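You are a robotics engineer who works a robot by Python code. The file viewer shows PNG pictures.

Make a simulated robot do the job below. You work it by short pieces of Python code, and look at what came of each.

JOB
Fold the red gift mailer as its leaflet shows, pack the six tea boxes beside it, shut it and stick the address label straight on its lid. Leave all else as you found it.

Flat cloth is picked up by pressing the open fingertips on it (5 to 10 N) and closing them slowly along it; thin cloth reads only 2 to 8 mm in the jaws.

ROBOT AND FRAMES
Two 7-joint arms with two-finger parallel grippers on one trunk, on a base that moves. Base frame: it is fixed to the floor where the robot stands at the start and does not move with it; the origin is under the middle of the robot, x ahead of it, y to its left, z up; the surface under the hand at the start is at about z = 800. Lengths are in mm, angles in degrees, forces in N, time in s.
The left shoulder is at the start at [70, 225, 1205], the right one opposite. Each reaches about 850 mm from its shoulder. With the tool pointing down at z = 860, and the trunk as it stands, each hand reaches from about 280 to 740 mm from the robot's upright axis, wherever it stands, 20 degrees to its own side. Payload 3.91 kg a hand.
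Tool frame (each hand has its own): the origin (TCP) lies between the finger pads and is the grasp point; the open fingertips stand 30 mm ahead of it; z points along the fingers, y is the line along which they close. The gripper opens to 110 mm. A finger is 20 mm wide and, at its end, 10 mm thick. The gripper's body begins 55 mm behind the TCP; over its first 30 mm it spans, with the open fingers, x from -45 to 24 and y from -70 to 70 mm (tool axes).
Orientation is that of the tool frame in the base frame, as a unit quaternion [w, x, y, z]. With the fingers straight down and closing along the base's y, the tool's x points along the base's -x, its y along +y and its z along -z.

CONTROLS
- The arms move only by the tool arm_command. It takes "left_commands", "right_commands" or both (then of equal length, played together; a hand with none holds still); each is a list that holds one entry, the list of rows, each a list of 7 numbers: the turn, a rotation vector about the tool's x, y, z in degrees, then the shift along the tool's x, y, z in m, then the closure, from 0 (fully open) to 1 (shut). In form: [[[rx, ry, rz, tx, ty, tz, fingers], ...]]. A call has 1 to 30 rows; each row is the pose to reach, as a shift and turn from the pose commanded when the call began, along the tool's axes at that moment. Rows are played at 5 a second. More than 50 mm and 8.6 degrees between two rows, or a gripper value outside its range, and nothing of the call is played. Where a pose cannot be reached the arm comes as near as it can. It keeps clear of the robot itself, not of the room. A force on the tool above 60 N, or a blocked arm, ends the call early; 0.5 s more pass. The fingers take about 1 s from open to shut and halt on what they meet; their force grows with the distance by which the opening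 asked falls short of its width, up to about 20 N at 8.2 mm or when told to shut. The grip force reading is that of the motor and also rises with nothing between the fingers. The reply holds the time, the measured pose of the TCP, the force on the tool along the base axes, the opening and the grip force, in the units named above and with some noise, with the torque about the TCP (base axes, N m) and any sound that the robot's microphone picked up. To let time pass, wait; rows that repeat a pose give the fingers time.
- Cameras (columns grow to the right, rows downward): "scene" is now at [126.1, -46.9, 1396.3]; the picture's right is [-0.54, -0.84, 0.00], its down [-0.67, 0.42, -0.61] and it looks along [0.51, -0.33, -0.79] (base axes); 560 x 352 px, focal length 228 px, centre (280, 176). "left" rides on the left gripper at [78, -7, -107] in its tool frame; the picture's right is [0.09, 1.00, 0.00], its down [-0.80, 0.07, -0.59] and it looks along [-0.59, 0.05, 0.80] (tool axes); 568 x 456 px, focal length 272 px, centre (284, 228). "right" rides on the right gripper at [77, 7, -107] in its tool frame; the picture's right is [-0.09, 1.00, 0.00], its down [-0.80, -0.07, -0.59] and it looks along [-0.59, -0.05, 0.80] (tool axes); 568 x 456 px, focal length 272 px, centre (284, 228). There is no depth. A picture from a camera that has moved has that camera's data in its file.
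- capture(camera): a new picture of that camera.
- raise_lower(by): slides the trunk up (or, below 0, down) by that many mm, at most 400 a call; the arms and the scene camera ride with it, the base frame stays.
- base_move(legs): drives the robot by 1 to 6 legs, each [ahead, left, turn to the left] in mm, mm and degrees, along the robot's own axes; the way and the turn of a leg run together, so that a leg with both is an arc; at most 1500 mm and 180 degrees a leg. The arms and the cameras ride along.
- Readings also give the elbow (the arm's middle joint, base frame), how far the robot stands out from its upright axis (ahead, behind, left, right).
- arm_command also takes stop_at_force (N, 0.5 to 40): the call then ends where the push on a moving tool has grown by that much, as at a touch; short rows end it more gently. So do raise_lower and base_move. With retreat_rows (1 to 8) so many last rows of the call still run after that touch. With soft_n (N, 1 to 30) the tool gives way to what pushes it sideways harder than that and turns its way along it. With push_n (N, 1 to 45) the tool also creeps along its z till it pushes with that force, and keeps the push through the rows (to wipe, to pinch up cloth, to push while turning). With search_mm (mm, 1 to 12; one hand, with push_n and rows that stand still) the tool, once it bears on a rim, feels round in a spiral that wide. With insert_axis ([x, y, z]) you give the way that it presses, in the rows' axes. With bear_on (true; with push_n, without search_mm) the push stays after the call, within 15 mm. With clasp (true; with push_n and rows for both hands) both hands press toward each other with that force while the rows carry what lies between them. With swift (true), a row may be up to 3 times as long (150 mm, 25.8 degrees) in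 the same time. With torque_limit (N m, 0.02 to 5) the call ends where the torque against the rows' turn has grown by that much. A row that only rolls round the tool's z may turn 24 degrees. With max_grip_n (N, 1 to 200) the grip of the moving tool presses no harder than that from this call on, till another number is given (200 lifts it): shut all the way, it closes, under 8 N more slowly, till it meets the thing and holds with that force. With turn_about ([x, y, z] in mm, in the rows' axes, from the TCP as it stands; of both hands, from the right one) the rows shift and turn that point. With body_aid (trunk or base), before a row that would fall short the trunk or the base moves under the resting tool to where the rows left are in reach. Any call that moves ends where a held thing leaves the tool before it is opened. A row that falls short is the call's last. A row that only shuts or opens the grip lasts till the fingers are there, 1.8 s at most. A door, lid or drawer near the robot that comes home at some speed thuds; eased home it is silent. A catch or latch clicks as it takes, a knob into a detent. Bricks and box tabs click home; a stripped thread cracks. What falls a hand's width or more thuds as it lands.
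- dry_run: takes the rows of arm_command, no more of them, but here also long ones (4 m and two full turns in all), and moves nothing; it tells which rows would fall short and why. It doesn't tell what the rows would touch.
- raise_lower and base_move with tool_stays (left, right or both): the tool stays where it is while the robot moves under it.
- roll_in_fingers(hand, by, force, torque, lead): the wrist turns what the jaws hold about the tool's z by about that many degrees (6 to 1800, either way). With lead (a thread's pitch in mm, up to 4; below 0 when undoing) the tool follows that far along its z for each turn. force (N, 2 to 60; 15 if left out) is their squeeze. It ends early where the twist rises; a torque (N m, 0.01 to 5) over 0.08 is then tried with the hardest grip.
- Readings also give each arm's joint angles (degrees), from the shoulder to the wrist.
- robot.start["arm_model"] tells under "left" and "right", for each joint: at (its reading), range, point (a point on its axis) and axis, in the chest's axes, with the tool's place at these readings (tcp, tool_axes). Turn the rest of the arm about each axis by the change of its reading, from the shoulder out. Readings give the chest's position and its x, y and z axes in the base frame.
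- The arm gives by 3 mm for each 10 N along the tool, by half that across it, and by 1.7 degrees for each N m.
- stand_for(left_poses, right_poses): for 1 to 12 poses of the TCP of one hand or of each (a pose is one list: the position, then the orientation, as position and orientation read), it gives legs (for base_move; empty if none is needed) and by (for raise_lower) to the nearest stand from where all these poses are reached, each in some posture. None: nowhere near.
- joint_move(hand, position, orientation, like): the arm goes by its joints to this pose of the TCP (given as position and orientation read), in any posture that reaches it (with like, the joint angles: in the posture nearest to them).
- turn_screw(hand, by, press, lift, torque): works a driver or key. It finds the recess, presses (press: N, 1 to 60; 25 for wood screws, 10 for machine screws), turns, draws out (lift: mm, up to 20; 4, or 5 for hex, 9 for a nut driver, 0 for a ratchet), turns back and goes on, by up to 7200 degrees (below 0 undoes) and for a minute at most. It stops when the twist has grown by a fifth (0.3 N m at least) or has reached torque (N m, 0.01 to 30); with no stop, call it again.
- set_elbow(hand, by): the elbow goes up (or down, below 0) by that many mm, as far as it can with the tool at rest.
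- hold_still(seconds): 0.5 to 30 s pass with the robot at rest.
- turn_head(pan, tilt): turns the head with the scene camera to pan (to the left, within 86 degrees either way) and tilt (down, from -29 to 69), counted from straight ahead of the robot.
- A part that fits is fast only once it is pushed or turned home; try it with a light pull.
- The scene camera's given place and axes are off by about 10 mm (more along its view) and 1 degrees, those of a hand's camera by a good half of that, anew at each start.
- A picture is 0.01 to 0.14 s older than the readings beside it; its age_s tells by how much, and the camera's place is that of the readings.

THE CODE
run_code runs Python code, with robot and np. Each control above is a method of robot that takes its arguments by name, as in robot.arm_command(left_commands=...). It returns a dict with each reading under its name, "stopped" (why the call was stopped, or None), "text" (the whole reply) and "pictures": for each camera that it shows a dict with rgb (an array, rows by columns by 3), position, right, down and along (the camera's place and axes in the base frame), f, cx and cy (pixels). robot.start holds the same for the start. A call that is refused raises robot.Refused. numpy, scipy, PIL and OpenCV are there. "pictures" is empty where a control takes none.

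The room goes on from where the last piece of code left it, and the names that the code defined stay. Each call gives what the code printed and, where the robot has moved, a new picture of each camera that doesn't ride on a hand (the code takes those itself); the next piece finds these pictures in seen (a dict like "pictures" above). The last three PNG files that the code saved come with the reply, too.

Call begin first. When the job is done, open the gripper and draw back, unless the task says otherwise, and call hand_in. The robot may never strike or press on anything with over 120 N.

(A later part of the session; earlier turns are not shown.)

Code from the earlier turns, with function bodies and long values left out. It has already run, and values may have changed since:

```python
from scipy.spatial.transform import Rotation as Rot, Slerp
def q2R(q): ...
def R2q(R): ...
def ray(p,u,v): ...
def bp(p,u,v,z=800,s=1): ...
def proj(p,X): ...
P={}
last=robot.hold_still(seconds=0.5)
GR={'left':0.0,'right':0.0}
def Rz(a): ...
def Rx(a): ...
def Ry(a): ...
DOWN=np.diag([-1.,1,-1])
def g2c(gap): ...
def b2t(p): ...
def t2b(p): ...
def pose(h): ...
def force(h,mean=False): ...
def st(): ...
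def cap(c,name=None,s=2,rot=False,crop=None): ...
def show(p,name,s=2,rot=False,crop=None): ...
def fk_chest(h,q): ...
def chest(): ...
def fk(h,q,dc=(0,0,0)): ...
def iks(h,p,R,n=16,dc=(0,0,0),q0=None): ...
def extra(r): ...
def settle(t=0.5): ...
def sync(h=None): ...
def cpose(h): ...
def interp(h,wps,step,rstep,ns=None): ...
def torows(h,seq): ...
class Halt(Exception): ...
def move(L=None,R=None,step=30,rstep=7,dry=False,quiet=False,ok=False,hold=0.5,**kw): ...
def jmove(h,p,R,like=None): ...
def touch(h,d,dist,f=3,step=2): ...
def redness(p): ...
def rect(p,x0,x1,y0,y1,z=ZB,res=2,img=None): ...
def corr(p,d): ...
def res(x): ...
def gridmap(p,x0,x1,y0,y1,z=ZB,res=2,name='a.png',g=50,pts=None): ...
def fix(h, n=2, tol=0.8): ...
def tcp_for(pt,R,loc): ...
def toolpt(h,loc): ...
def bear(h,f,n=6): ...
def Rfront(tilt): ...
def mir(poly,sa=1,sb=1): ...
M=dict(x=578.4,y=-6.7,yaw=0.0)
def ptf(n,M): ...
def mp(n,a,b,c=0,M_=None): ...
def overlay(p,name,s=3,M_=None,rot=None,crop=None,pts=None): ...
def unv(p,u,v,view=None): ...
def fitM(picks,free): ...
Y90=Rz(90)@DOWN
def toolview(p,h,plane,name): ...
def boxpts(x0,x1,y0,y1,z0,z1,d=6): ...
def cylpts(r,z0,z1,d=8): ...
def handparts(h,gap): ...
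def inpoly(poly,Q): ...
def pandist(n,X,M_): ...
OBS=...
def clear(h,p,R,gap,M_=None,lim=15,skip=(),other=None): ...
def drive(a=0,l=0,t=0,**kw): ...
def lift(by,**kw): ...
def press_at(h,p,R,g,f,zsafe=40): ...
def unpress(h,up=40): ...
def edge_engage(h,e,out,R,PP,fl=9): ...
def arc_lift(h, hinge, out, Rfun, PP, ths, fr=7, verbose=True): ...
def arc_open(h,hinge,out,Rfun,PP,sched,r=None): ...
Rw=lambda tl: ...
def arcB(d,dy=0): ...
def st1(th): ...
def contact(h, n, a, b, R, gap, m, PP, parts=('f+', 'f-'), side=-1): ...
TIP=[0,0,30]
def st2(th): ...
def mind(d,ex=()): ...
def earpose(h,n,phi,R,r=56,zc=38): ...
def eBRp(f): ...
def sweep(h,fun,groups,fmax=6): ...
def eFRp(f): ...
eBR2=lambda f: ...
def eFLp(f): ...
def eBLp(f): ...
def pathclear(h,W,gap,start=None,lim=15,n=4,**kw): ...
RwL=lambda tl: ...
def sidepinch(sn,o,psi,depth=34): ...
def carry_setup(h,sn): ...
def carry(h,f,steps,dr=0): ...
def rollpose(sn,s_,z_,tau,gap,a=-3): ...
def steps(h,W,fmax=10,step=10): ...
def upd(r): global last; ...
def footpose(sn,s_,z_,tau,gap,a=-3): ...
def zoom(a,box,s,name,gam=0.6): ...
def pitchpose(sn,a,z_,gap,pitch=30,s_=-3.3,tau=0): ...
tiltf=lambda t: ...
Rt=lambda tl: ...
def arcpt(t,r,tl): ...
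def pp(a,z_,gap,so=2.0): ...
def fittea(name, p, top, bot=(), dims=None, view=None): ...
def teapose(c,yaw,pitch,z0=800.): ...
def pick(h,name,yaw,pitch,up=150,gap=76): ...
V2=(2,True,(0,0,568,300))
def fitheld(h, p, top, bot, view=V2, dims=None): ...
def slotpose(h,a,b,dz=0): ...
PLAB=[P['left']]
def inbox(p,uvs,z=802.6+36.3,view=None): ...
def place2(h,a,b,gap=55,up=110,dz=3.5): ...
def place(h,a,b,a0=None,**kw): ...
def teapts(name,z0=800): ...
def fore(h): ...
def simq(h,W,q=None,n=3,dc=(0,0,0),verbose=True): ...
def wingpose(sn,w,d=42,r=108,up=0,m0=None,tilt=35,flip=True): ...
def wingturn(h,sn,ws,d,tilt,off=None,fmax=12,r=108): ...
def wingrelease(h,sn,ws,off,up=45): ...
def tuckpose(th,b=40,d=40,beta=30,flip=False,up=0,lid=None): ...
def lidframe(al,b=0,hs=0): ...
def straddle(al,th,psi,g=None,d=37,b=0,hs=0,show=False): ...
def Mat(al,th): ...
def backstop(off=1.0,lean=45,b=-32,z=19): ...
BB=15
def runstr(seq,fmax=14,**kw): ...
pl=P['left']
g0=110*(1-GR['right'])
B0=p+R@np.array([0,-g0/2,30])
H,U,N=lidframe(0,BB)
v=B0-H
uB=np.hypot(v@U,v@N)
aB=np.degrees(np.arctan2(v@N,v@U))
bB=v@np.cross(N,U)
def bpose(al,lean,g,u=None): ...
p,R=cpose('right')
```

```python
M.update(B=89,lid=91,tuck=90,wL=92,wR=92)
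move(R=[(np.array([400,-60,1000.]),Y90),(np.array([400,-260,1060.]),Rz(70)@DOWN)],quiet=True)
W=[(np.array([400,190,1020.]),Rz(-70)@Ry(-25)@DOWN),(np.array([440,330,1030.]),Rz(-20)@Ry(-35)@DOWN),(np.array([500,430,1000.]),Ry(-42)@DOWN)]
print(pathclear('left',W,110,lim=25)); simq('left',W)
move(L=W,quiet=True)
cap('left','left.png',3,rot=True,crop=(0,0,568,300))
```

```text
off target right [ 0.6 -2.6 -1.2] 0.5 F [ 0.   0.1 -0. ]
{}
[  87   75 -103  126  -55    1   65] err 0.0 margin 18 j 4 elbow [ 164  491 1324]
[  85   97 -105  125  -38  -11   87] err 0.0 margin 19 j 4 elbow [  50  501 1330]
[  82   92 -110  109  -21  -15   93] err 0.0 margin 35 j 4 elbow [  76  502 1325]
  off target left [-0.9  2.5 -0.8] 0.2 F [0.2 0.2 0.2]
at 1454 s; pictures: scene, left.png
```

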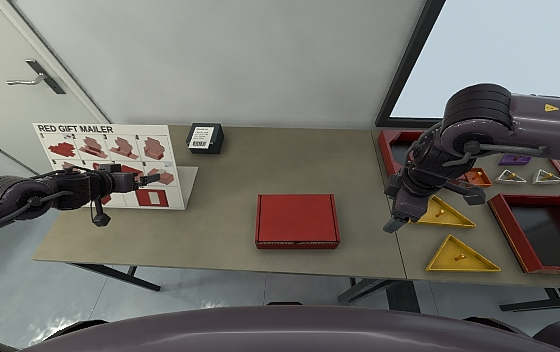

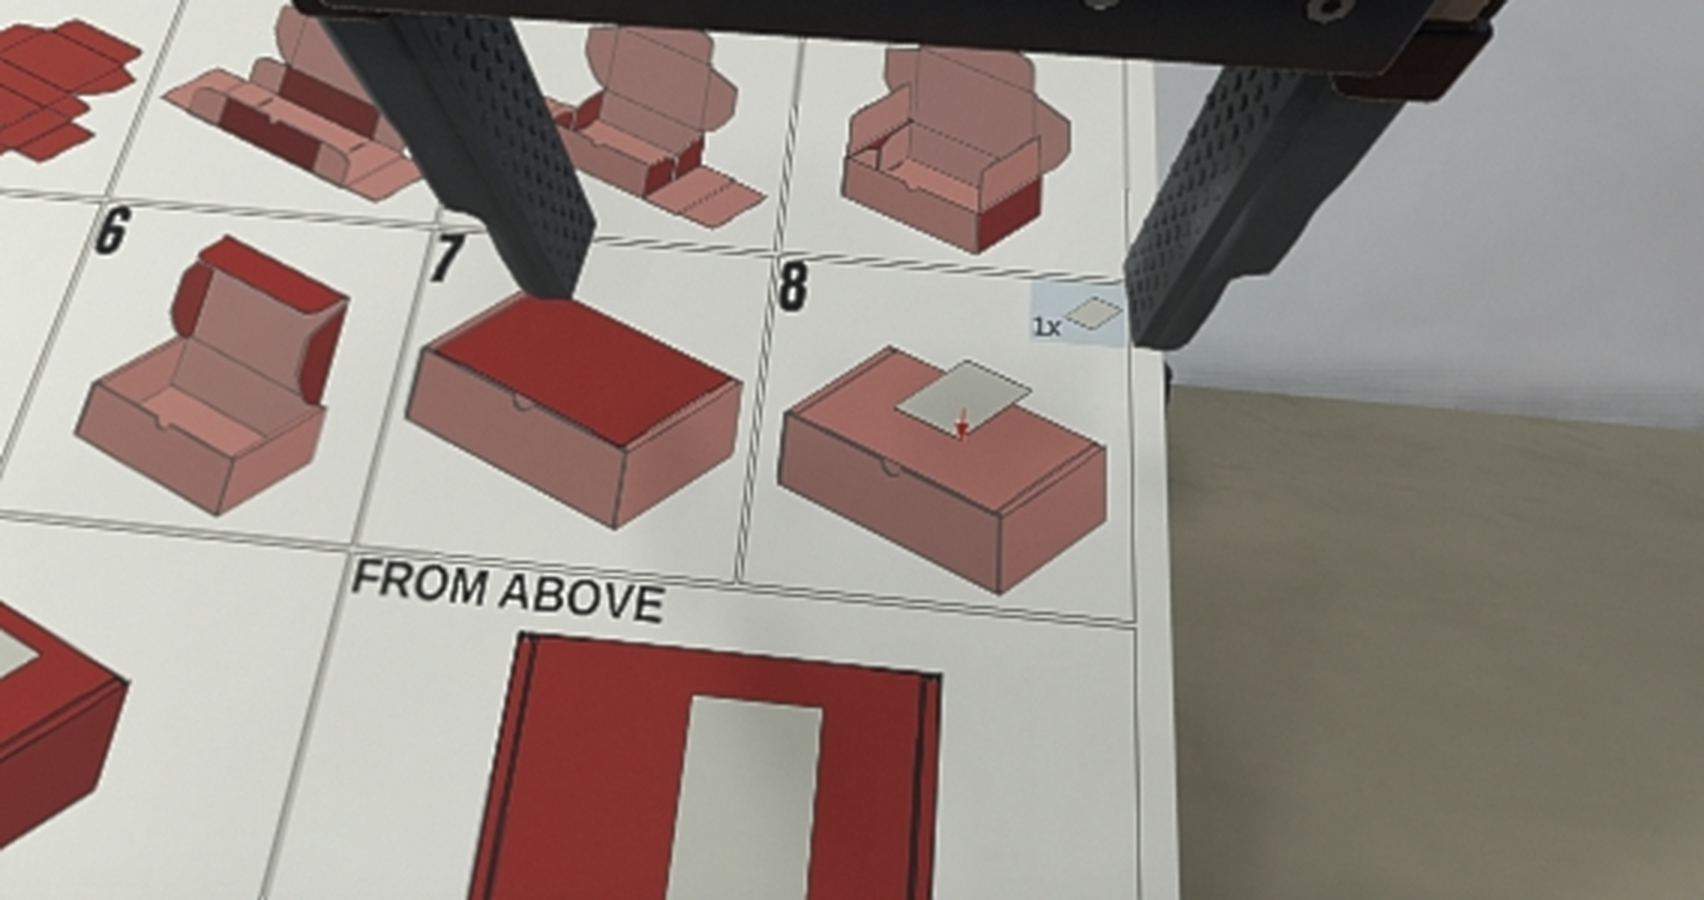

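```python
V3=(3,True,(0,0,568,300))
def tri(obs):
    A=np.zeros((3,3)); b=np.zeros(3)
    for p,u,v,*vw in obs:
        o,d=ray(p,*unv(p,u,v,vw[0] if vw else V3)); d=d/np.linalg.norm(d); Q=np.eye(3)-np.outer(d,d); A+=Q; b+=Q@o
    X=np.linalg.solve(A,b); return X,[round(float(np.linalg.norm(proj(p,X)[0]-unv(p,u,v,vw[0] if vw else V3))),1) for p,u,v,*vw in obs]
A_,B_,C_=PLAB
nl=tri([(A_,158,669),(B_,169,642),(C_,1076,156)]); fl=tri([(A_,320,282),(B_,325,269),(C_,845,141)]); print(nl,fl)
print('nr',bp(A_,*unv(A_,485,640,V3),z=nl[0][2]),bp(B_,*unv(B_,490,614,V3),z=nl[0][2]))
print('plate L',tri([(A_,158,570),(B_,168,547),(C_,1042,174)]))
print('disp top FL',tri([(A_,144,533),(B_,155,512),(C_,1022,180)]),'bottom',bp(C_,*unv(C_,999,272,V3),z=800),bp(C_,*unv(C_,793,258,V3),z=800),bp(A_,*unv(A_,640,584,V3),z=800))
```

```text
(array([725.8, 375.4, 873.7]), [4.9, 4.2, 3.7]) (array([837.7, 375.6, 875.6]), [0.7, 0.6, 0.4])
nr [724.  299.1 873.7] [723.7 297.9 873.7]
plate L (array([747. , 386.5, 874.6]), [0.7, 0.8, 0.1])
disp top FL (array([756.3, 392.7, 876.8]), [0.9, 0.9, 0.1]) bottom [755.2 392.9 800. ] [863.3 394.1 800. ] [757.6 278.  800. ]
at 1454 s; pictures: none, as the robot has not moved
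```

```python
W=[(np.array([440,330,1030.]),Rz(-20)@Ry(-35)@DOWN),(np.array([400,220,1060.]),Rz(-50)@Ry(-10)@DOWN)]
move(L=W,quiet=True); st()
def Rlab(gam,pit): return Rz(gam)@Ry(-(90-pit))@Y90
Rp=Rlab(18,6); pp_=tcp_for(np.array([740,335,875.]),Rp,TIP)
Rq=Rlab(21,16); pq=tcp_for(mp('base',-41,-19)+[0,0,90],Rq,TIP)
print(clear('right',pp_,Rp,30,lim=30),clear('right',pq,Rq,3,lim=30))
c0=chest()[0]; print(c0)
for rx,ry,dz in ((20,420,-100),(60,380,-200),(0,330,-200)):
    dc=np.array([rx-27,ry+30,dz]); print('pick',rx,ry,dz)
    p0,R0=pose('right'); q=simq('right',[(np.array([rx+450,ry-200,1050.+dz/2]),Rlab(10,45))],dc=dc,verbose=False)
    simq('right',[(pp_-Rp[:,2]*80+[0,0,40],Rp),(pp_,Rp)],q=q,dc=dc)
for rx,ry,dz in ((-200,0,-100),(-200,0,-200),(-150,60,-200)):
    dc=np.array([rx-27,ry+30,dz]); print('lay',rx,ry,dz)
    q=simq('right',[(np.array([rx+450,ry-200,1050.+dz/2]),Rlab(10,45))],dc=dc,verbose=False)
    simq('right',[(pq+[0,0,40],Rq),(pq,Rq),(pq-Rq[:,2]*60,Rq)],q=q,dc=dc)
```

```text
off target left [ 2.5  0.6 -1.8] 0.2 F [-0.1  0.3  0. ]
  left [ 402.5  220.6 1058.2] z [ 11. -14. -98.] F [-0.1  0.3  0. ] gap 110.2 gf 0.1 q [ 86.  69. -88. 128. -79.  -4.  95.]
  right [ 401.7 -262.5 1058.3] z [   0.    0. -100.] F [-0.3  0.4  0.5] gap 80.2 gf 0.0 q [ 123.   63. -130.  130.  -73.    4.   86.]
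{'f+:disp': 13.4, 'f+:leaflet': 8.2, 'f-:disp': 22.5, 'f-:leaflet': 8.0, 'body:table': 28.2, 'body:leaflet': -9.2, 'wrist:leaflet': 17.6} {'f+:F': 12.8, 'f+:lid': 3.9, 'f+:tuck': 11.2, 'f-:F': 28.8, 'f-:lid': 16.4, 'f-:tuck': 27.1}
[  29.2  -27.8 1334.2]
pick 20 420 -100
[  80   40 -139   94   56  -38  -10] err 0.0 margin 8 j 3 elbow [ 341   33 1178]
[  71   28 -131   69   46  -32    4] err 0.0 margin 16 j 3 elbow [ 359   89 1133]
pick 60 380 -200
[  95   43 -141  115   54  -49  -15] err 0.0 margin 6 j 3 elbow [ 379  -20 1140]
[  86   34 -133   94   43  -45   -2] err 0.0 margin 14 j 3 elbow [ 405   23 1105]
pick 0 330 -200
[ 102   28 -143  102   36  -54   11] err 0.0 margin 4 j 3 elbow [ 355   -1 1175]
[  90   19 -136   78   28  -45   18] err 0.0 margin 11 j 3 elbow [ 372   43 1119]
lay -200 0 -100
[  90   40 -140  106   38  -44   -1] err 0.0 margin 7 j 3 elbow [ 128 -387 1221]
[  83   37 -140  100   43  -42   -3] err 0.0 margin 7 j 3 elbow [ 133 -374 1191]
[  84   44 -143  111   53  -43  -16] err 0.0 margin 4 j 3 elbow [ 111 -405 1194]
lay -200 0 -200
[ 106   49 -135  118   17  -45    8] err 0.0 margin 12 j 3 elbow [  97 -421 1177]
[  99   46 -137  114   27  -45    3] err 0.0 margin 10 j 3 elbow [ 110 -410 1155]
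[ 101   55 -141  126   35  -46   -9] err 0.0 margin 6 j 3 elbow [  76 -444 1154]
lay -150 60 -200
[ 104   68 -138  129   24  -39   -9] err 0.0 margin 9 j 3 elbow [  71 -422 1151]
[  95   63 -138  125   34  -38  -14] err 0.0 margin 9 j 3 elbow [  91 -411 1134]
[  94   76 -140  136   37  -34  -26] err 0.0 margin 7 j 3 elbow [  29 -441 1126]
at 1458 s; pictures: scene
```

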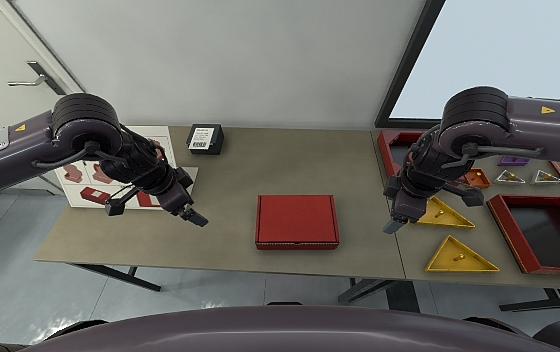

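```python
move(L=[(np.array([370,220,1100.]),Rz(-50)@DOWN)],quiet=True)
drive(15,425); lift(-100); st()
W=[(np.array([470,190,1000.]),Rlab(10,60),g2c(40)),(np.array([580,260,960.]),Rlab(18,25)),(pp_-Rp[:,2]*70+[0,0,25],Rp)]
print(pathclear('right',W,40,lim=30)); simq('right',W)
for w_ in W: move(R=[w_],quiet=True); print(np.round(last['right_joint angles']),b2t(last['right_elbow']))
fix('right',1)
pr=cap('right','right.png',3,rot=True,crop=(0,0,568,300)); cap('scene','scene.png',2)
```

```text
off target left [ 1.8 -1.1 -0.9] 0.4 F [ 0.2 -0.2 -0. ]
 None
robot [ 14.6 394.8   0. ] 3.200000000000003
 None
chest [  21.4  403.5 1237.6]
  left [363.9 649.9 998.9] z [  -0.   -0. -100.] F [ 0.1 -0.1  0. ] gap 110.2 gf 0.1 q [ 112.   62. -109.  132.  -84.    8.  106.]
  right [392.6 167.7 959.5] z [   0.    0. -100.] F [-0.2 -0.   0.1] gap 80.2 gf 0.1 q [ 122.   62. -130.  130.  -72.    4.   86.]
{'body:leaflet': 12.3, 'f+:leaflet': 20.6, 'f-:leaflet': 19.0, 'wrist:leaflet': 39.1}
[ 125   69 -129  134  -59  -20   52] err 0.0 margin 10 j 4 elbow [ 219  -85 1296]
[  99   57 -140  118   19  -41    3] err 0.0 margin 7 j 3 elbow [ 286  -51 1251]
[  77   35 -138   88   55  -39   -7] err 0.0 margin 9 j 3 elbow [ 351   38 1165]
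  off target right [-0.6  2.1 -1.6] 0.3 F [-0.   0.1  0.3]
[ 119.   71. -122.  135.  -62.  -21.   52.] [ 222.6  -88.  1283.7]
  off target right [ 0.6  0.4 -2.2] 0.2 F [ 0.2 -0.1 -0.1]
[  87.   63. -125.  120.   16.  -40.   -4.] [ 264.   -67.3 1211.4]
  off target right [ 2.6  1.  -2.5] 0.3 F [ 0.1 -0.1 -0. ]
[  68.   40. -123.   90.   52.  -33.  -16.] [ 328.5   15.  1132.3]
at 1474 s; pictures: scene, right.png, scene.png
```

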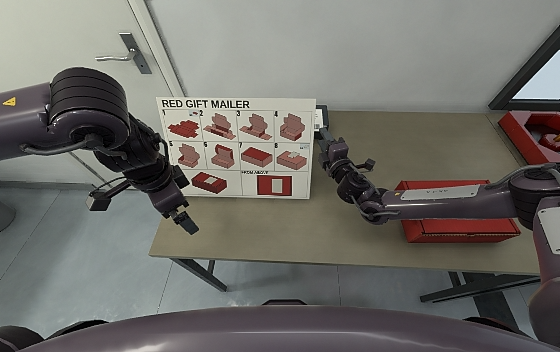

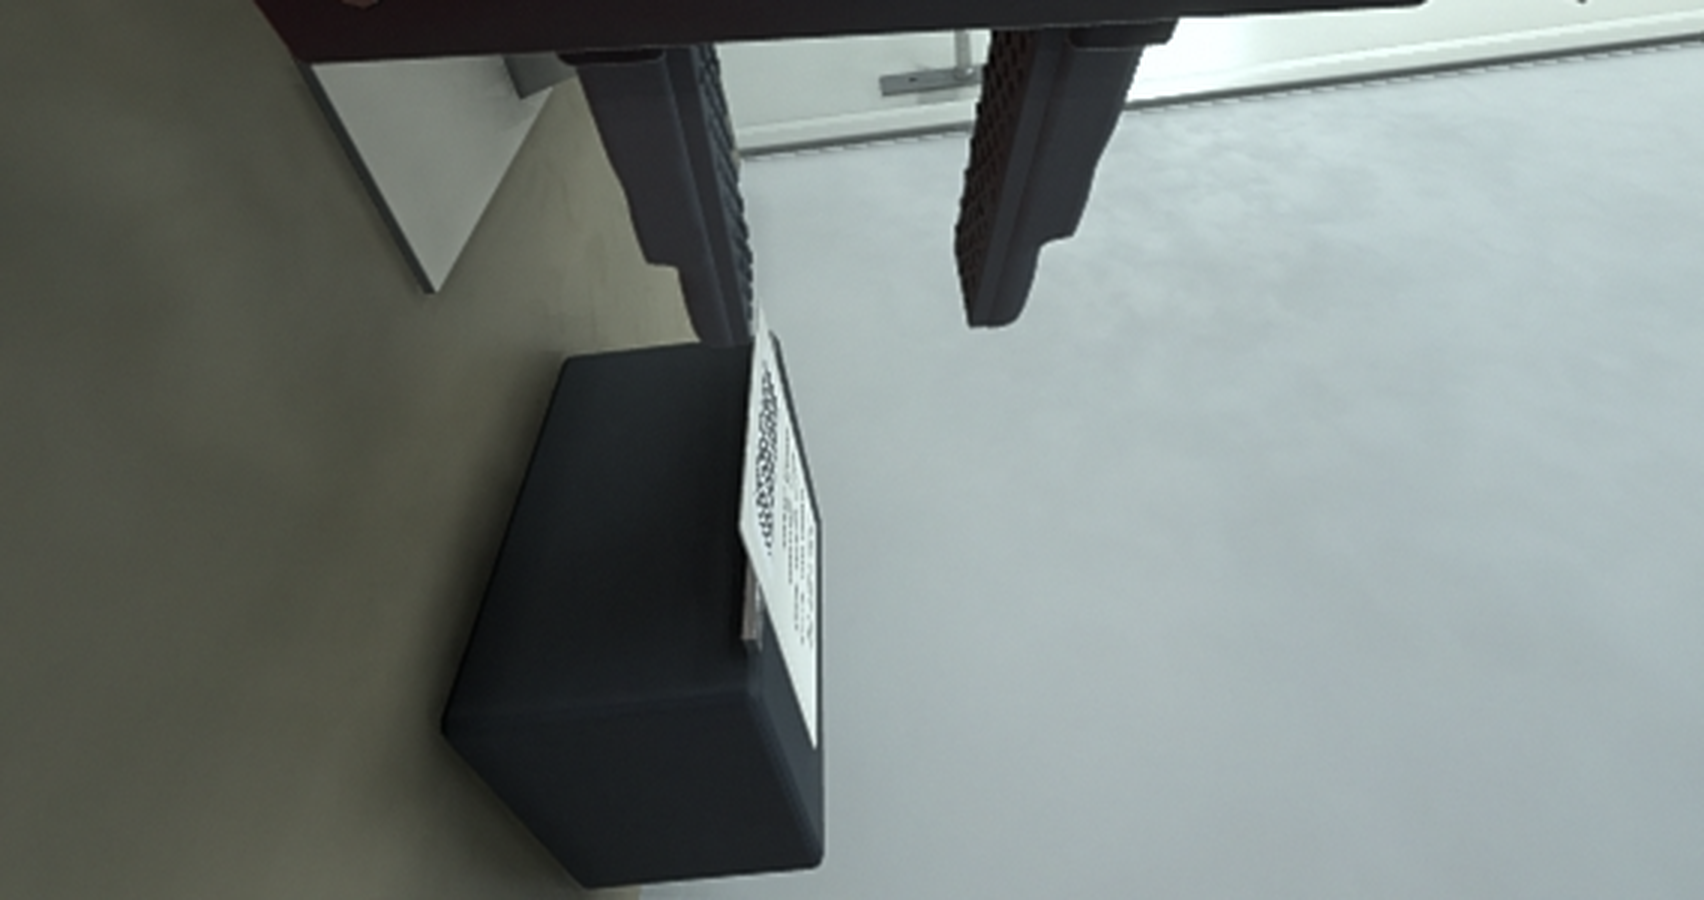

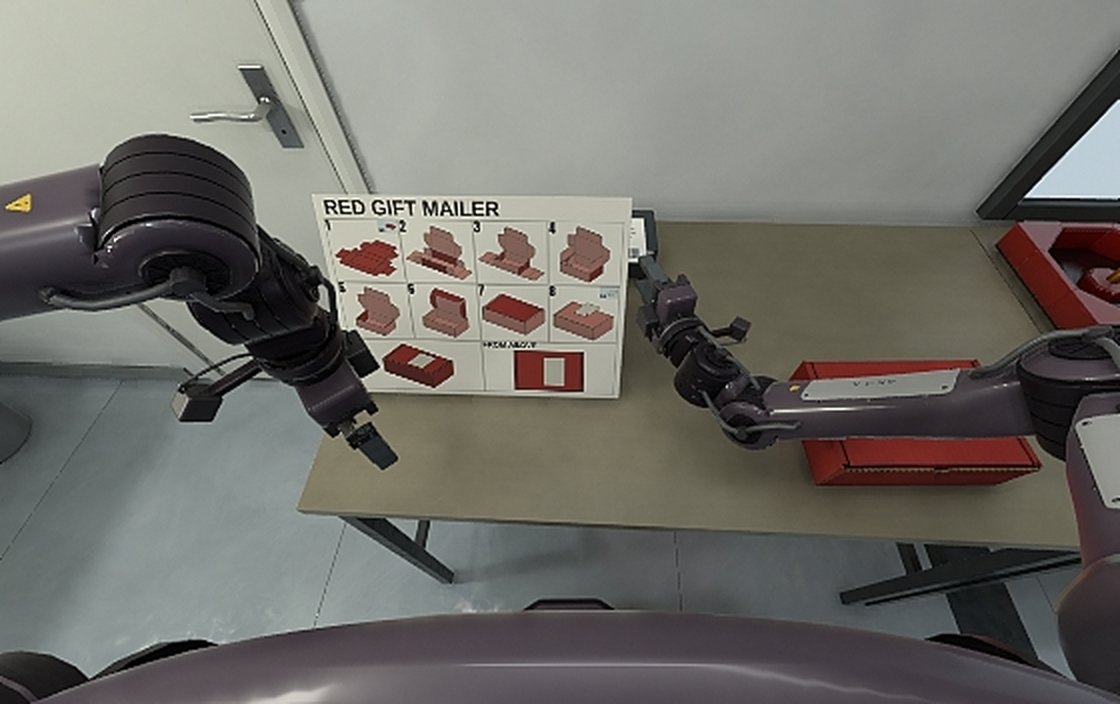

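```python
import inspect
print(TIP, V2, V3)
print(pose('right'), pp_)
pr=cap('right','r.png')
```

```text
[0, 0, 30] (2, True, (0, 0, 568, 300)) (3, True, (0, 0, 568, 300))
(array([644.7, 304.8, 909.8]), array([[ 0.3, -0.1,  0.9],
       [-1. , -0. ,  0.3],
       [ 0. , -1. , -0.1]])) [711.6 325.8 878.1]
at 1474 s; pictures: r.png
```

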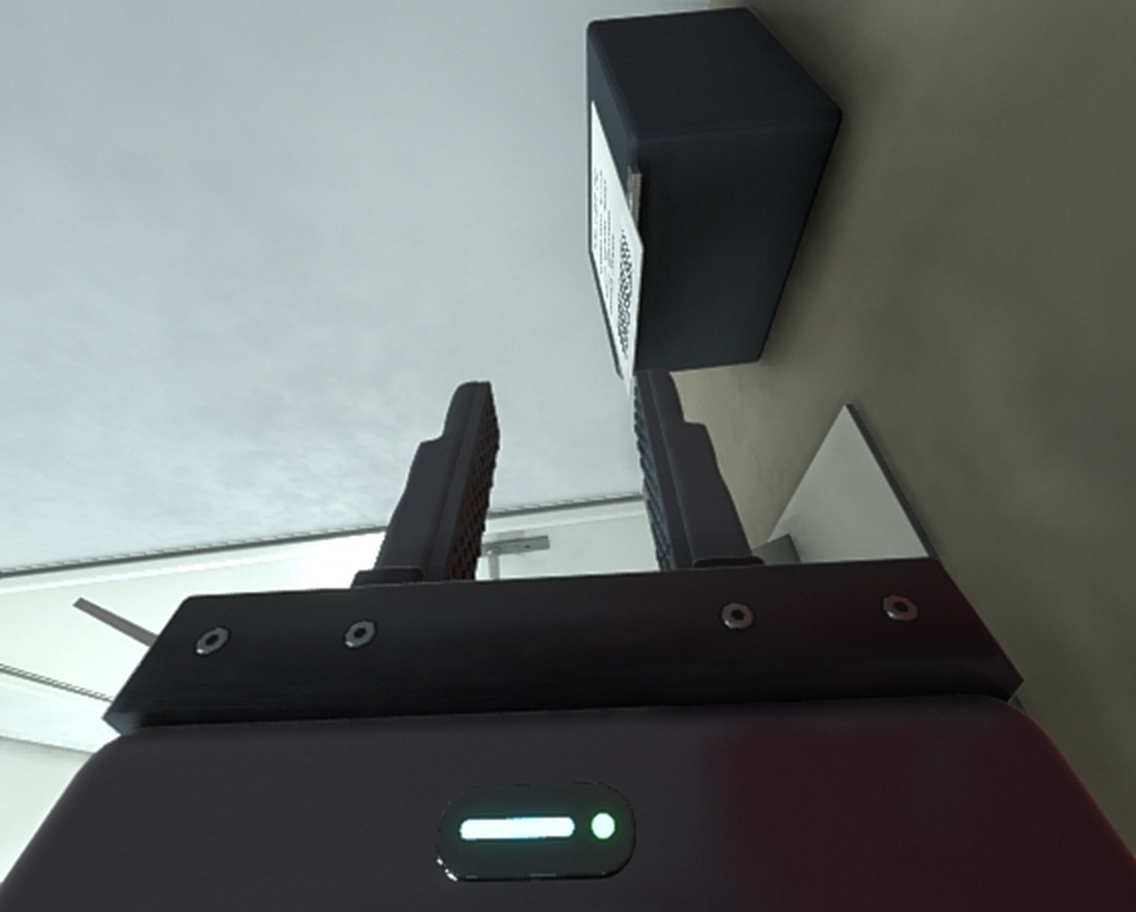

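```python
print(OBS)
W=[(pp_-Rp[:,2]*70,Rp),(pp_-Rp[:,2]*35,Rp),(pp_,Rp)]
print(pathclear('right',W,40))
q=simq('right',W)
print(fk('right',q)[2])
s=cap('scene','s.png',3)
print(last.keys())
```

```text
{'disp': ((825, 335, 835), (70, 62, 35)), 'tray': ((760, -530, 835), (140, 140, 35)), 'yel': ((420, -500, 815), (110, 95, 20)), 'wall': ((1060, 0, 1000), (100, 2000, 600))}
{'f+:leaflet': 8.0, 'f-:leaflet': 7.9, 'body:leaflet': -9.2, 'wrist:leaflet': 17.6, 'f+:disp': 13.9}
[  64   38 -122   85   53  -31  -15] err 0.0 margin 25 j 3 elbow [ 326   25 1117]
[  64   34 -119   77   48  -30  -11] err 0.0 margin 28 j 3 elbow [ 335   43 1111]
[  63   29 -117   69   43  -27   -7] err 0.0 margin 30 j 3 elbow [ 343   66 1104]
[[  95.6  254.3 1233.6]
 [  99.4  184.4 1233.7]
 [ 171.6  144.  1198.3]
 [ 343.1   65.7 1103.7]
 [ 478.9  214.3  901.1]
 [ 531.9  267.4  898. ]
 [ 583.9  284.3  892.2]]
dict_keys(['stopped', 'text', 'clock', 'left_position', 'left_orientation', 'left_ft_force', 'left_mean force', 'left_wrist_torque', 'left_finger_gap', 'left_grip_force', 'left_joint angles', 'left_elbow', 'right_position', 'right_orientation', 'right_ft_force', 'right_mean force', 'right_wrist_torque', 'right_finger_gap', 'right_grip_force', 'right_joint angles', 'right_elbow', 'trunk travel left (down, up)', 'robot x, y, heading', 'stands out', 'chest position', 'chest axes', 'head pan, tilt', 'pictures'])
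at 1474 s; pictures: s.png
```

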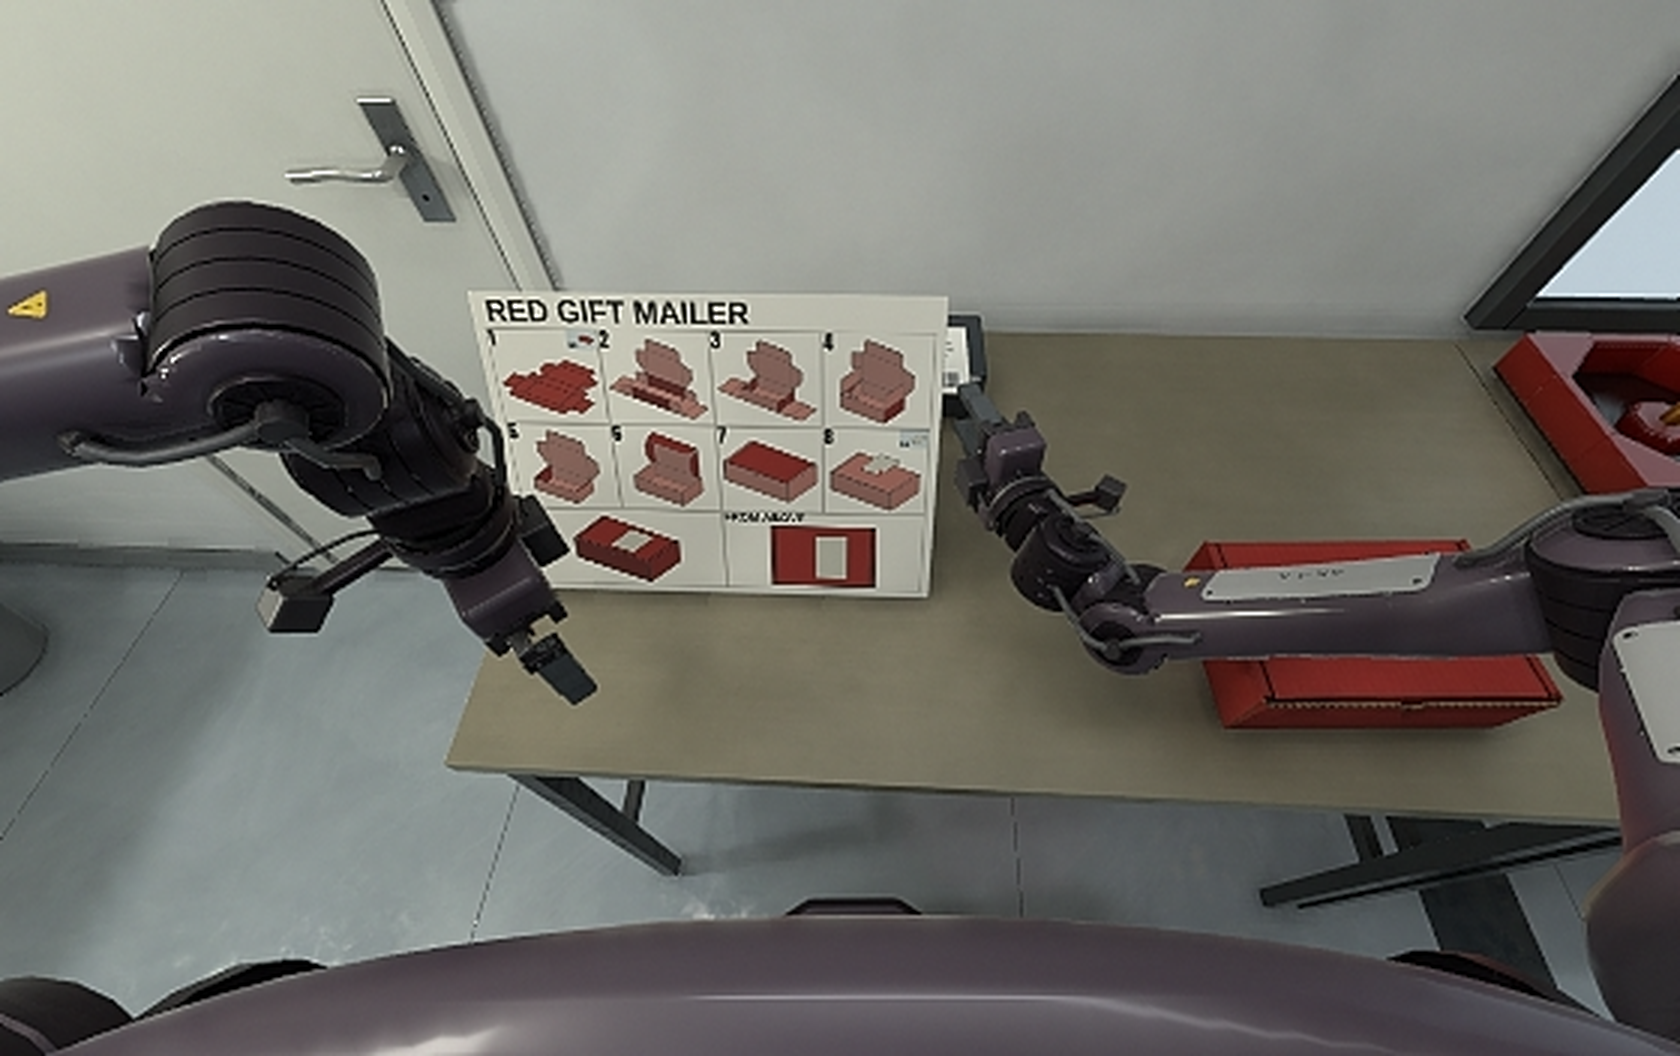

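```python
pr0=pr
move(R=[(pp_-Rp[:,2]*70,Rp,g2c(40))],step=8,quiet=True); fix('right')
print(pose('right')[0],force('right',True))
pr1=cap('right',False); overlay(pr1,'r1.png',pts=[[724,298.5,875],[724,375.5,875],[838,298.5,875],[838,375.5,875],toolpt('right',TIP)])
move(R=[(pp_-Rp[:,2]*35,Rp,g2c(40))],step=8,quiet=True); fix('right')
print(pose('right')[0],force('right',True))
pr2=cap('right',False); overlay(pr2,'r2.png',pts=[[724,298.5,875],[724,375.5,875],[838,298.5,875],[838,375.5,875],toolpt('right',TIP)])
```

```text
off target right [-2.4 -0.2  1.2] 0.5 F [ 0.3 -0.2 -0.1]
  off target right [-1.5  0.9 -1.4] 0.4 F [-0.   0.1  0.1]
[646.6 304.8 885.8] [-0.1  0.   0.4]
  off target right [ 2.3 -0.3  0.8] 0.3 F [-0.1 -0.1  0. ]
  off target right [-1.   1.7  1.9] 0.6 F [ 0.  -0.4  0.1]
[677.5 316.7 883.7] [ 0.  -0.4  0.1]
at 1481 s; pictures: scene, r1.png, r2.png
```

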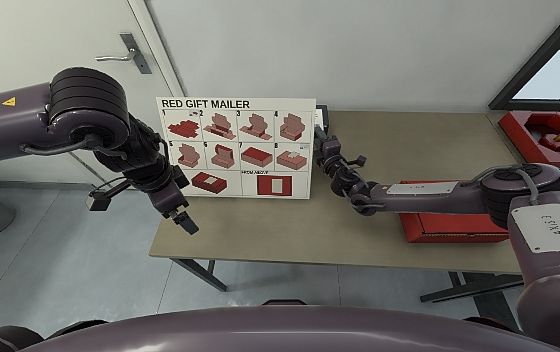

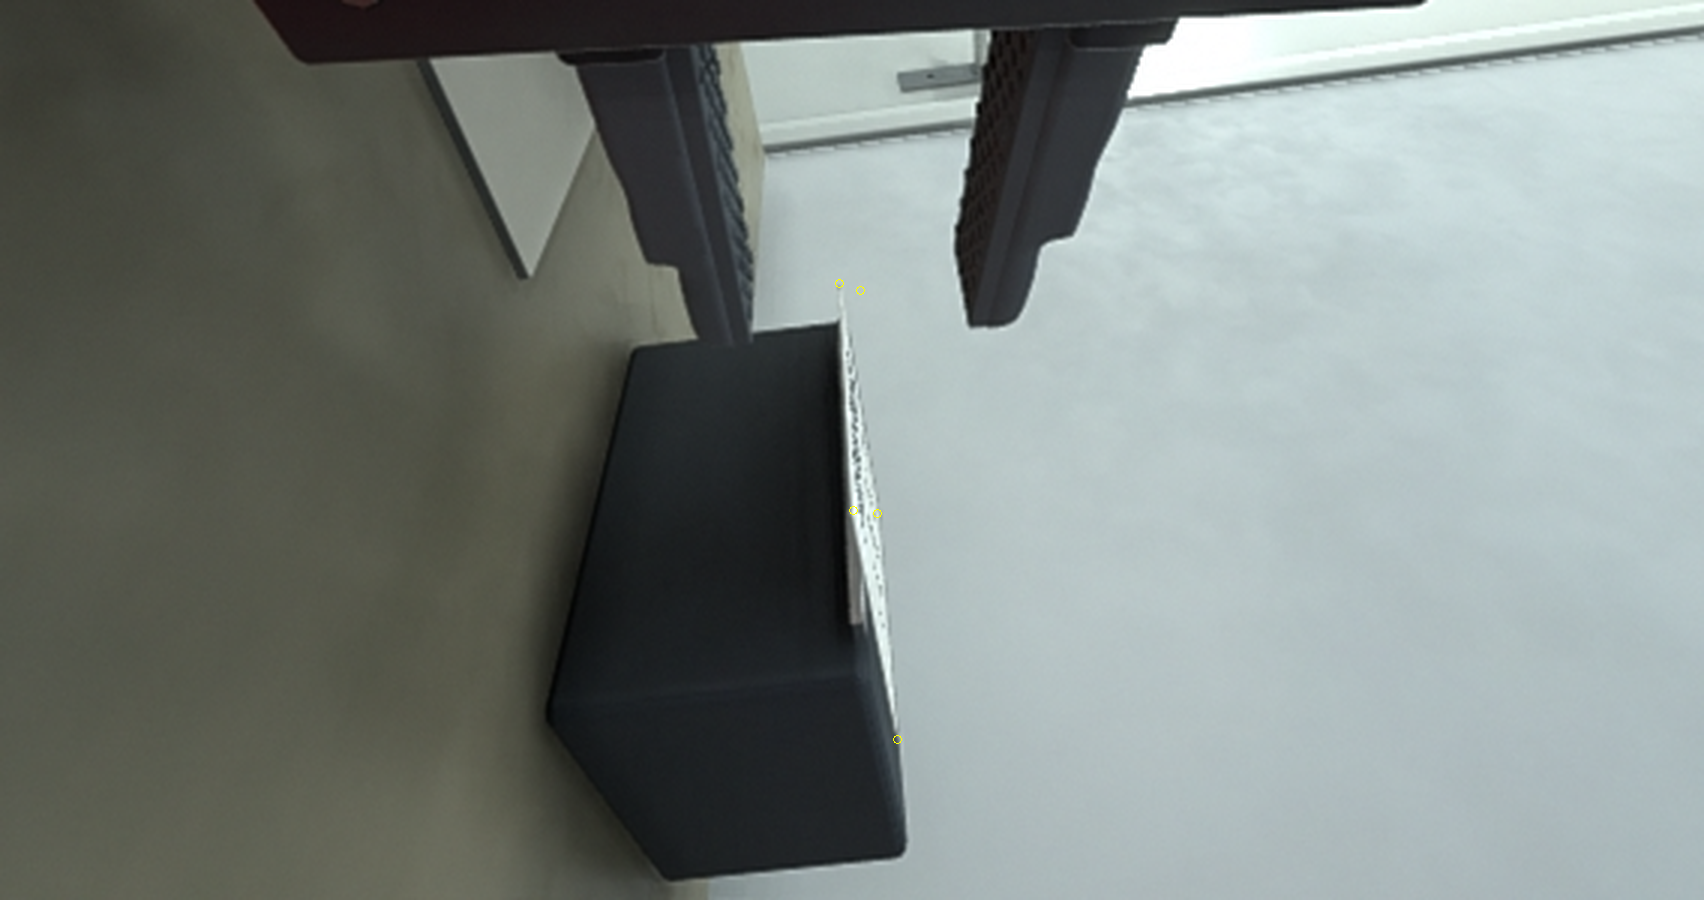

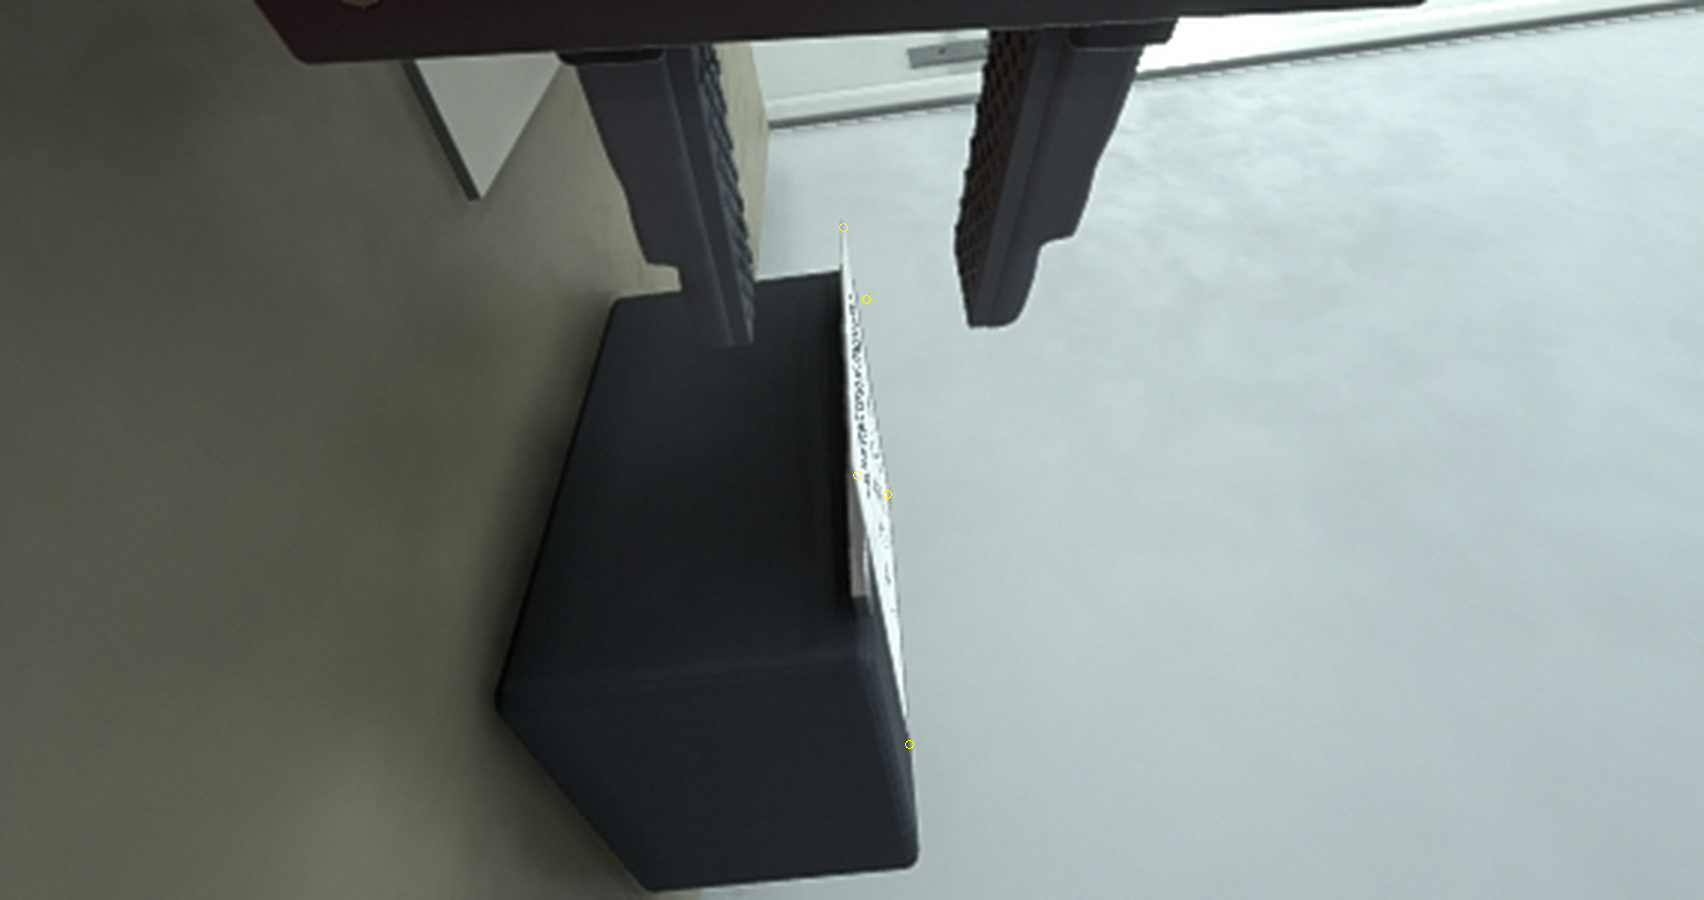

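```python
print(tri([(pr0,739,526),(pr1,853,511),(pr2,856,478)]), tri([(pr0,760,315),(pr1,840,283),(pr2,842,222)]))
move(R=[(pp_,Rp,g2c(28))],step=3,quiet=True,stop_at_force=3); 
print(pose('right')[0],toolpt('right',TIP),force('right',True))
pr3=cap('right',False); overlay(pr3,'r1.png',s=5,crop=(180,100,400,300),pts=[[724,298.5,875],[724,375.5,875],[838,298.5,875],[838,375.5,875],toolpt('right',TIP)])
```

```text
(array([718.8, 295.1, 875.3]), [2.2, 0.8, 1.9]) (array([708.2, 354.3, 877. ]), [3.0, 1.7, 1.6])
[711.3 325.6 879.4] [739.6 334.8 875.9] [-0.2 -0.1  0.1]
at 1486 s; pictures: scene, r1.png
```

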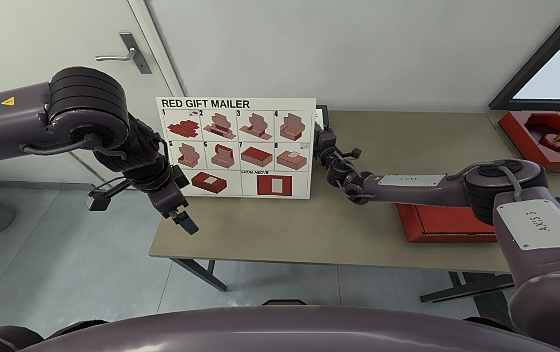

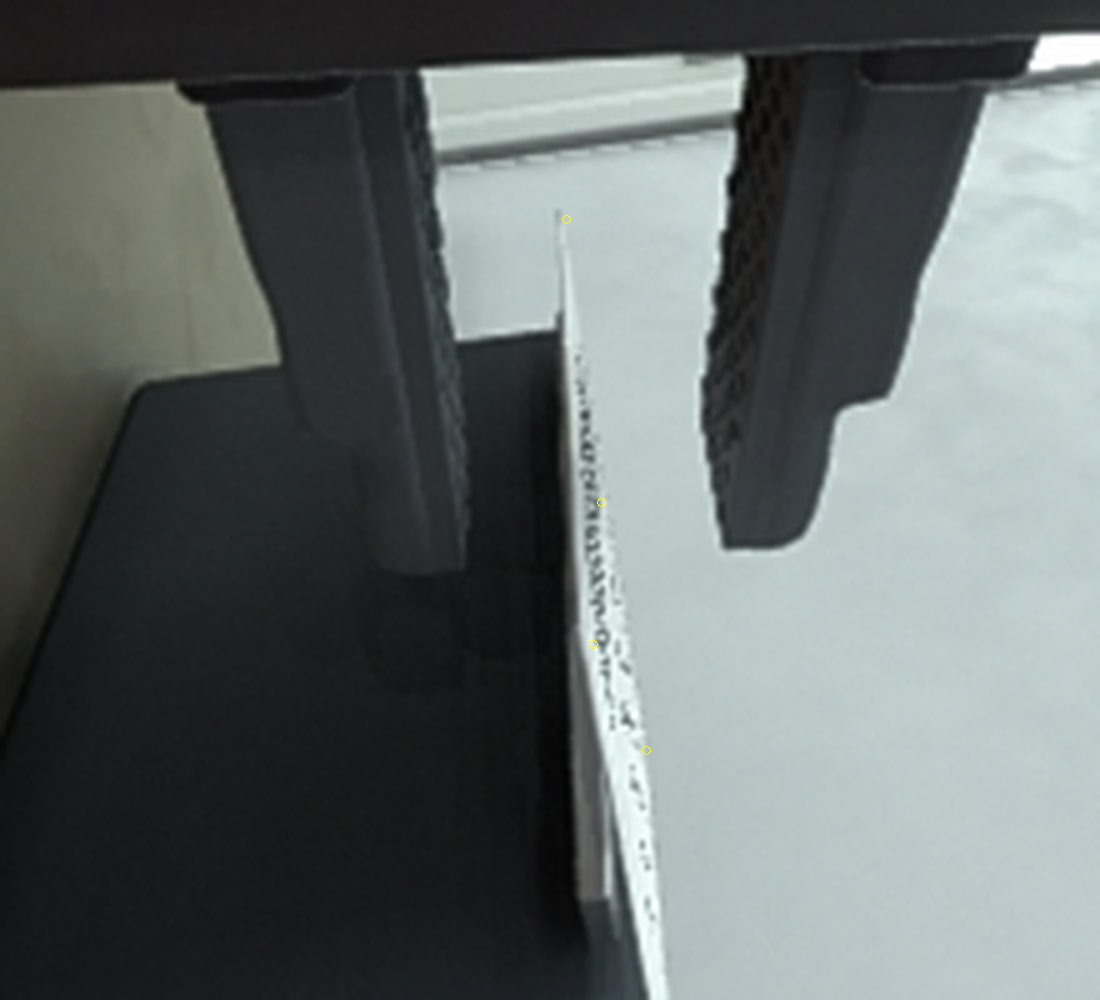

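```python
p,R=cpose('right')
move(R=[(p,R,g2c(18))],quiet=True); move(R=[(p,R,g2c(8))],quiet=True)
print(pose('right')[0],toolpt('right',TIP),force('right',True),last['right_finger_gap'])
pr4=cap('right',False); overlay(pr4,'r1.png',s=5,crop=(180,100,400,300))
move(R=[(p,R,1.0)],quiet=True); settle(1.0)
print(pose('right')[0],toolpt('right',TIP),force('right',True),last['right_finger_gap'],last['right_grip_force'])
pr5=cap('right',False); overlay(pr5,'r2.png',s=5,crop=(180,100,400,300))
```

```text
off target right [-0.4 -0.4  2.3] 0.8 F [0.2 0.1 0.3]
  off target right [0.1 0.1 2.2] 0.5 F [-0.  -0.2 -0.3]
[711.7 325.8 880.3] [740.1 335.  876.9] [-0.  -0.2 -0.3] 7.5
  off target right [0.2 0.4 2.6] 0.5 F [ 0.2 -0.2  3.5]
[711.8 326.3 880.6] [740.2 335.4 877.7] [ 0.3 -0.3  2.9] 0.3 20.0
at 1492 s; pictures: scene, r1.png, r2.png
```

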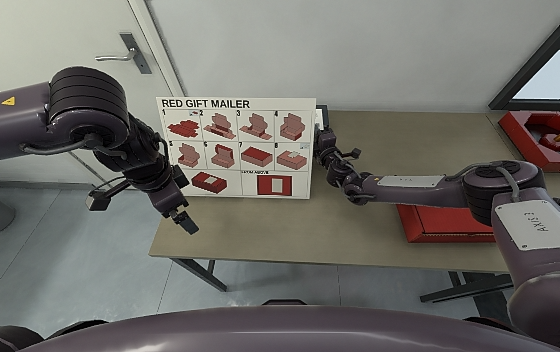

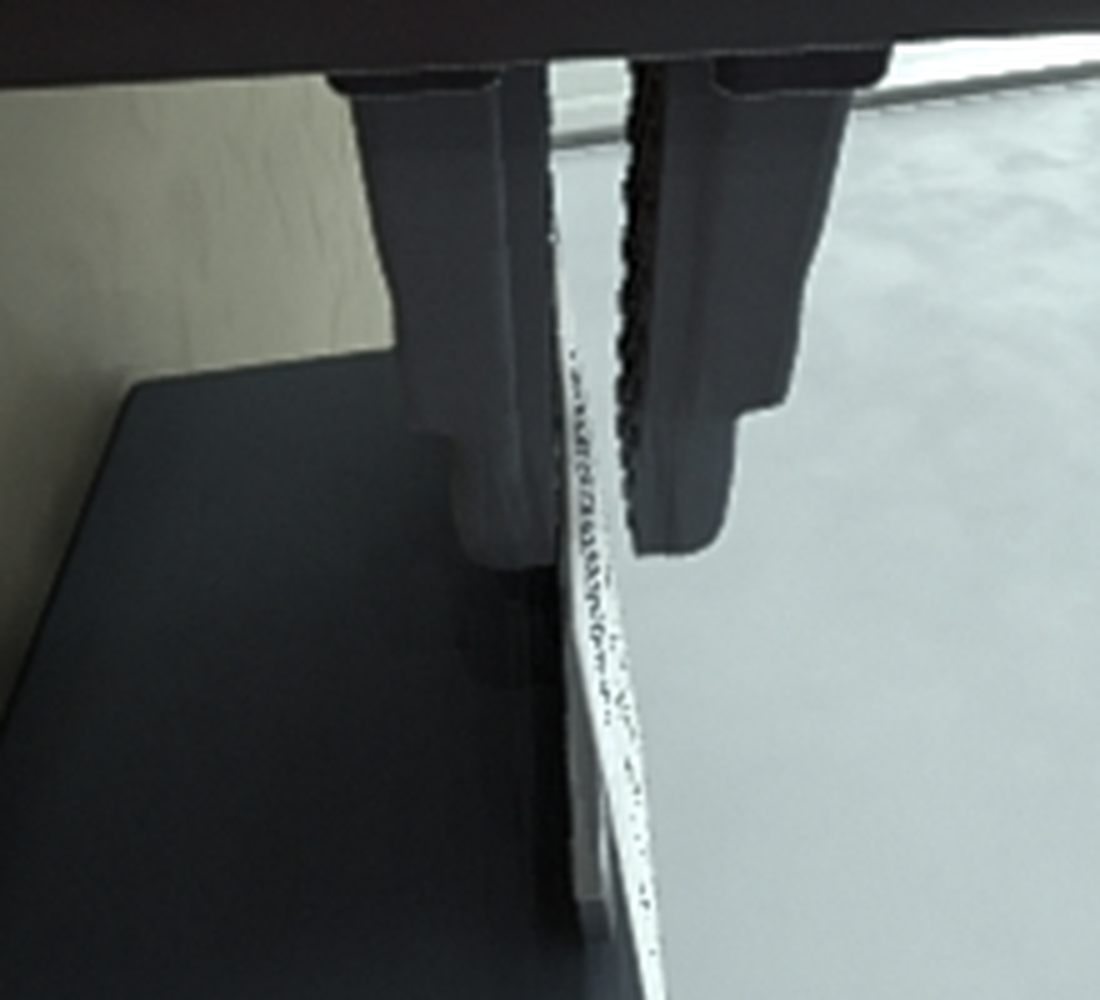

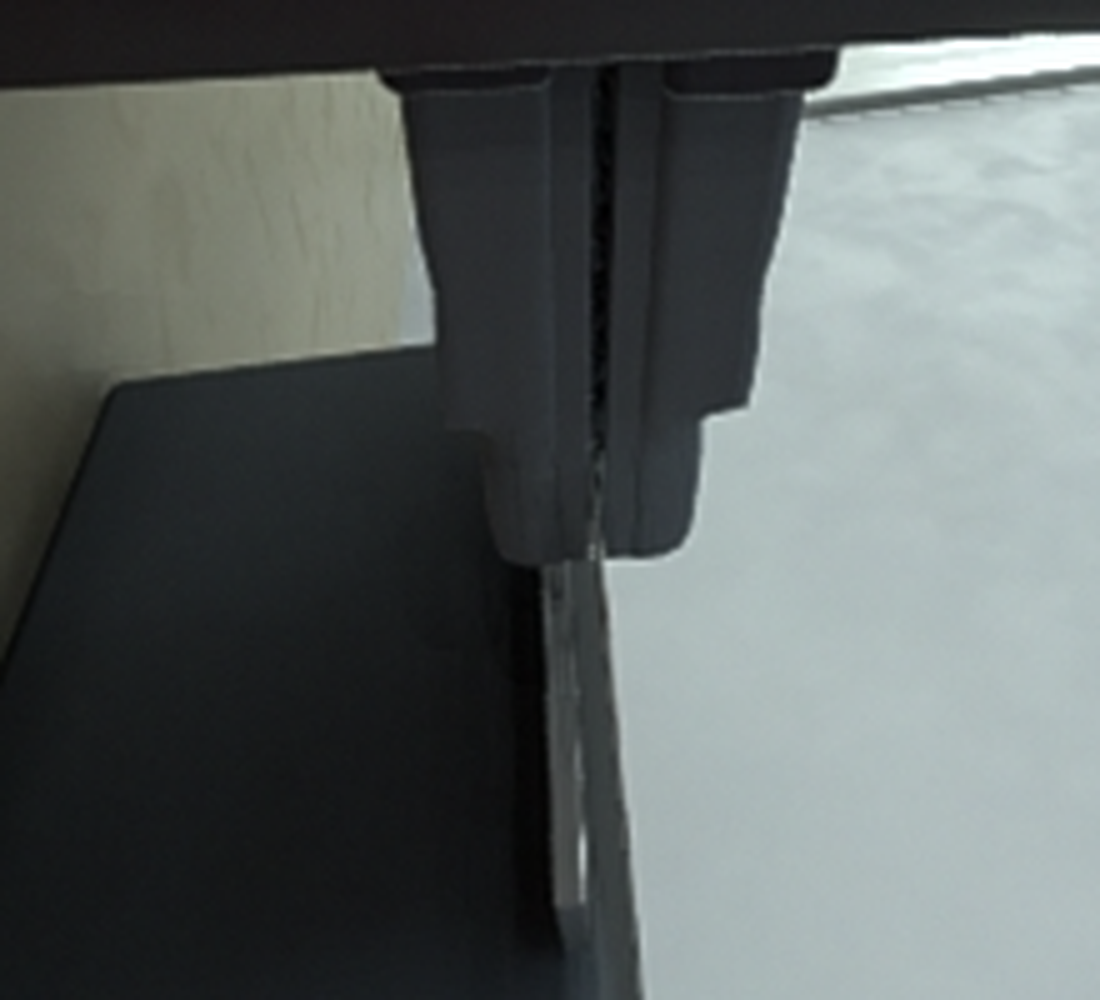

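```python
sync('right'); p,R=cpose('right'); PINCH=(p.copy(),R.copy())
for dz in (4,10):
    r=move(R=[(p+[0,0,dz],R,1.0)],step=1.5,quiet=True,ok=True)
    print(dz,r['stopped'],pose('right')[0],force('right',True),last['right_finger_gap'],last['right_wrist_torque'])
pr6=cap('right',False); overlay(pr6,'r2.png')
```

```text
4 None [710.5 325.4 885. ] [-0.3  0.5  2.5] 0.1 [-0.01, -0.34, 0.02]
10 None [710.6 326.2 889.1] [-0.2  0.   0.3] 0.1 [-0.01, -0.03, -0.03]
at 1495 s; pictures: scene, r2.png
```

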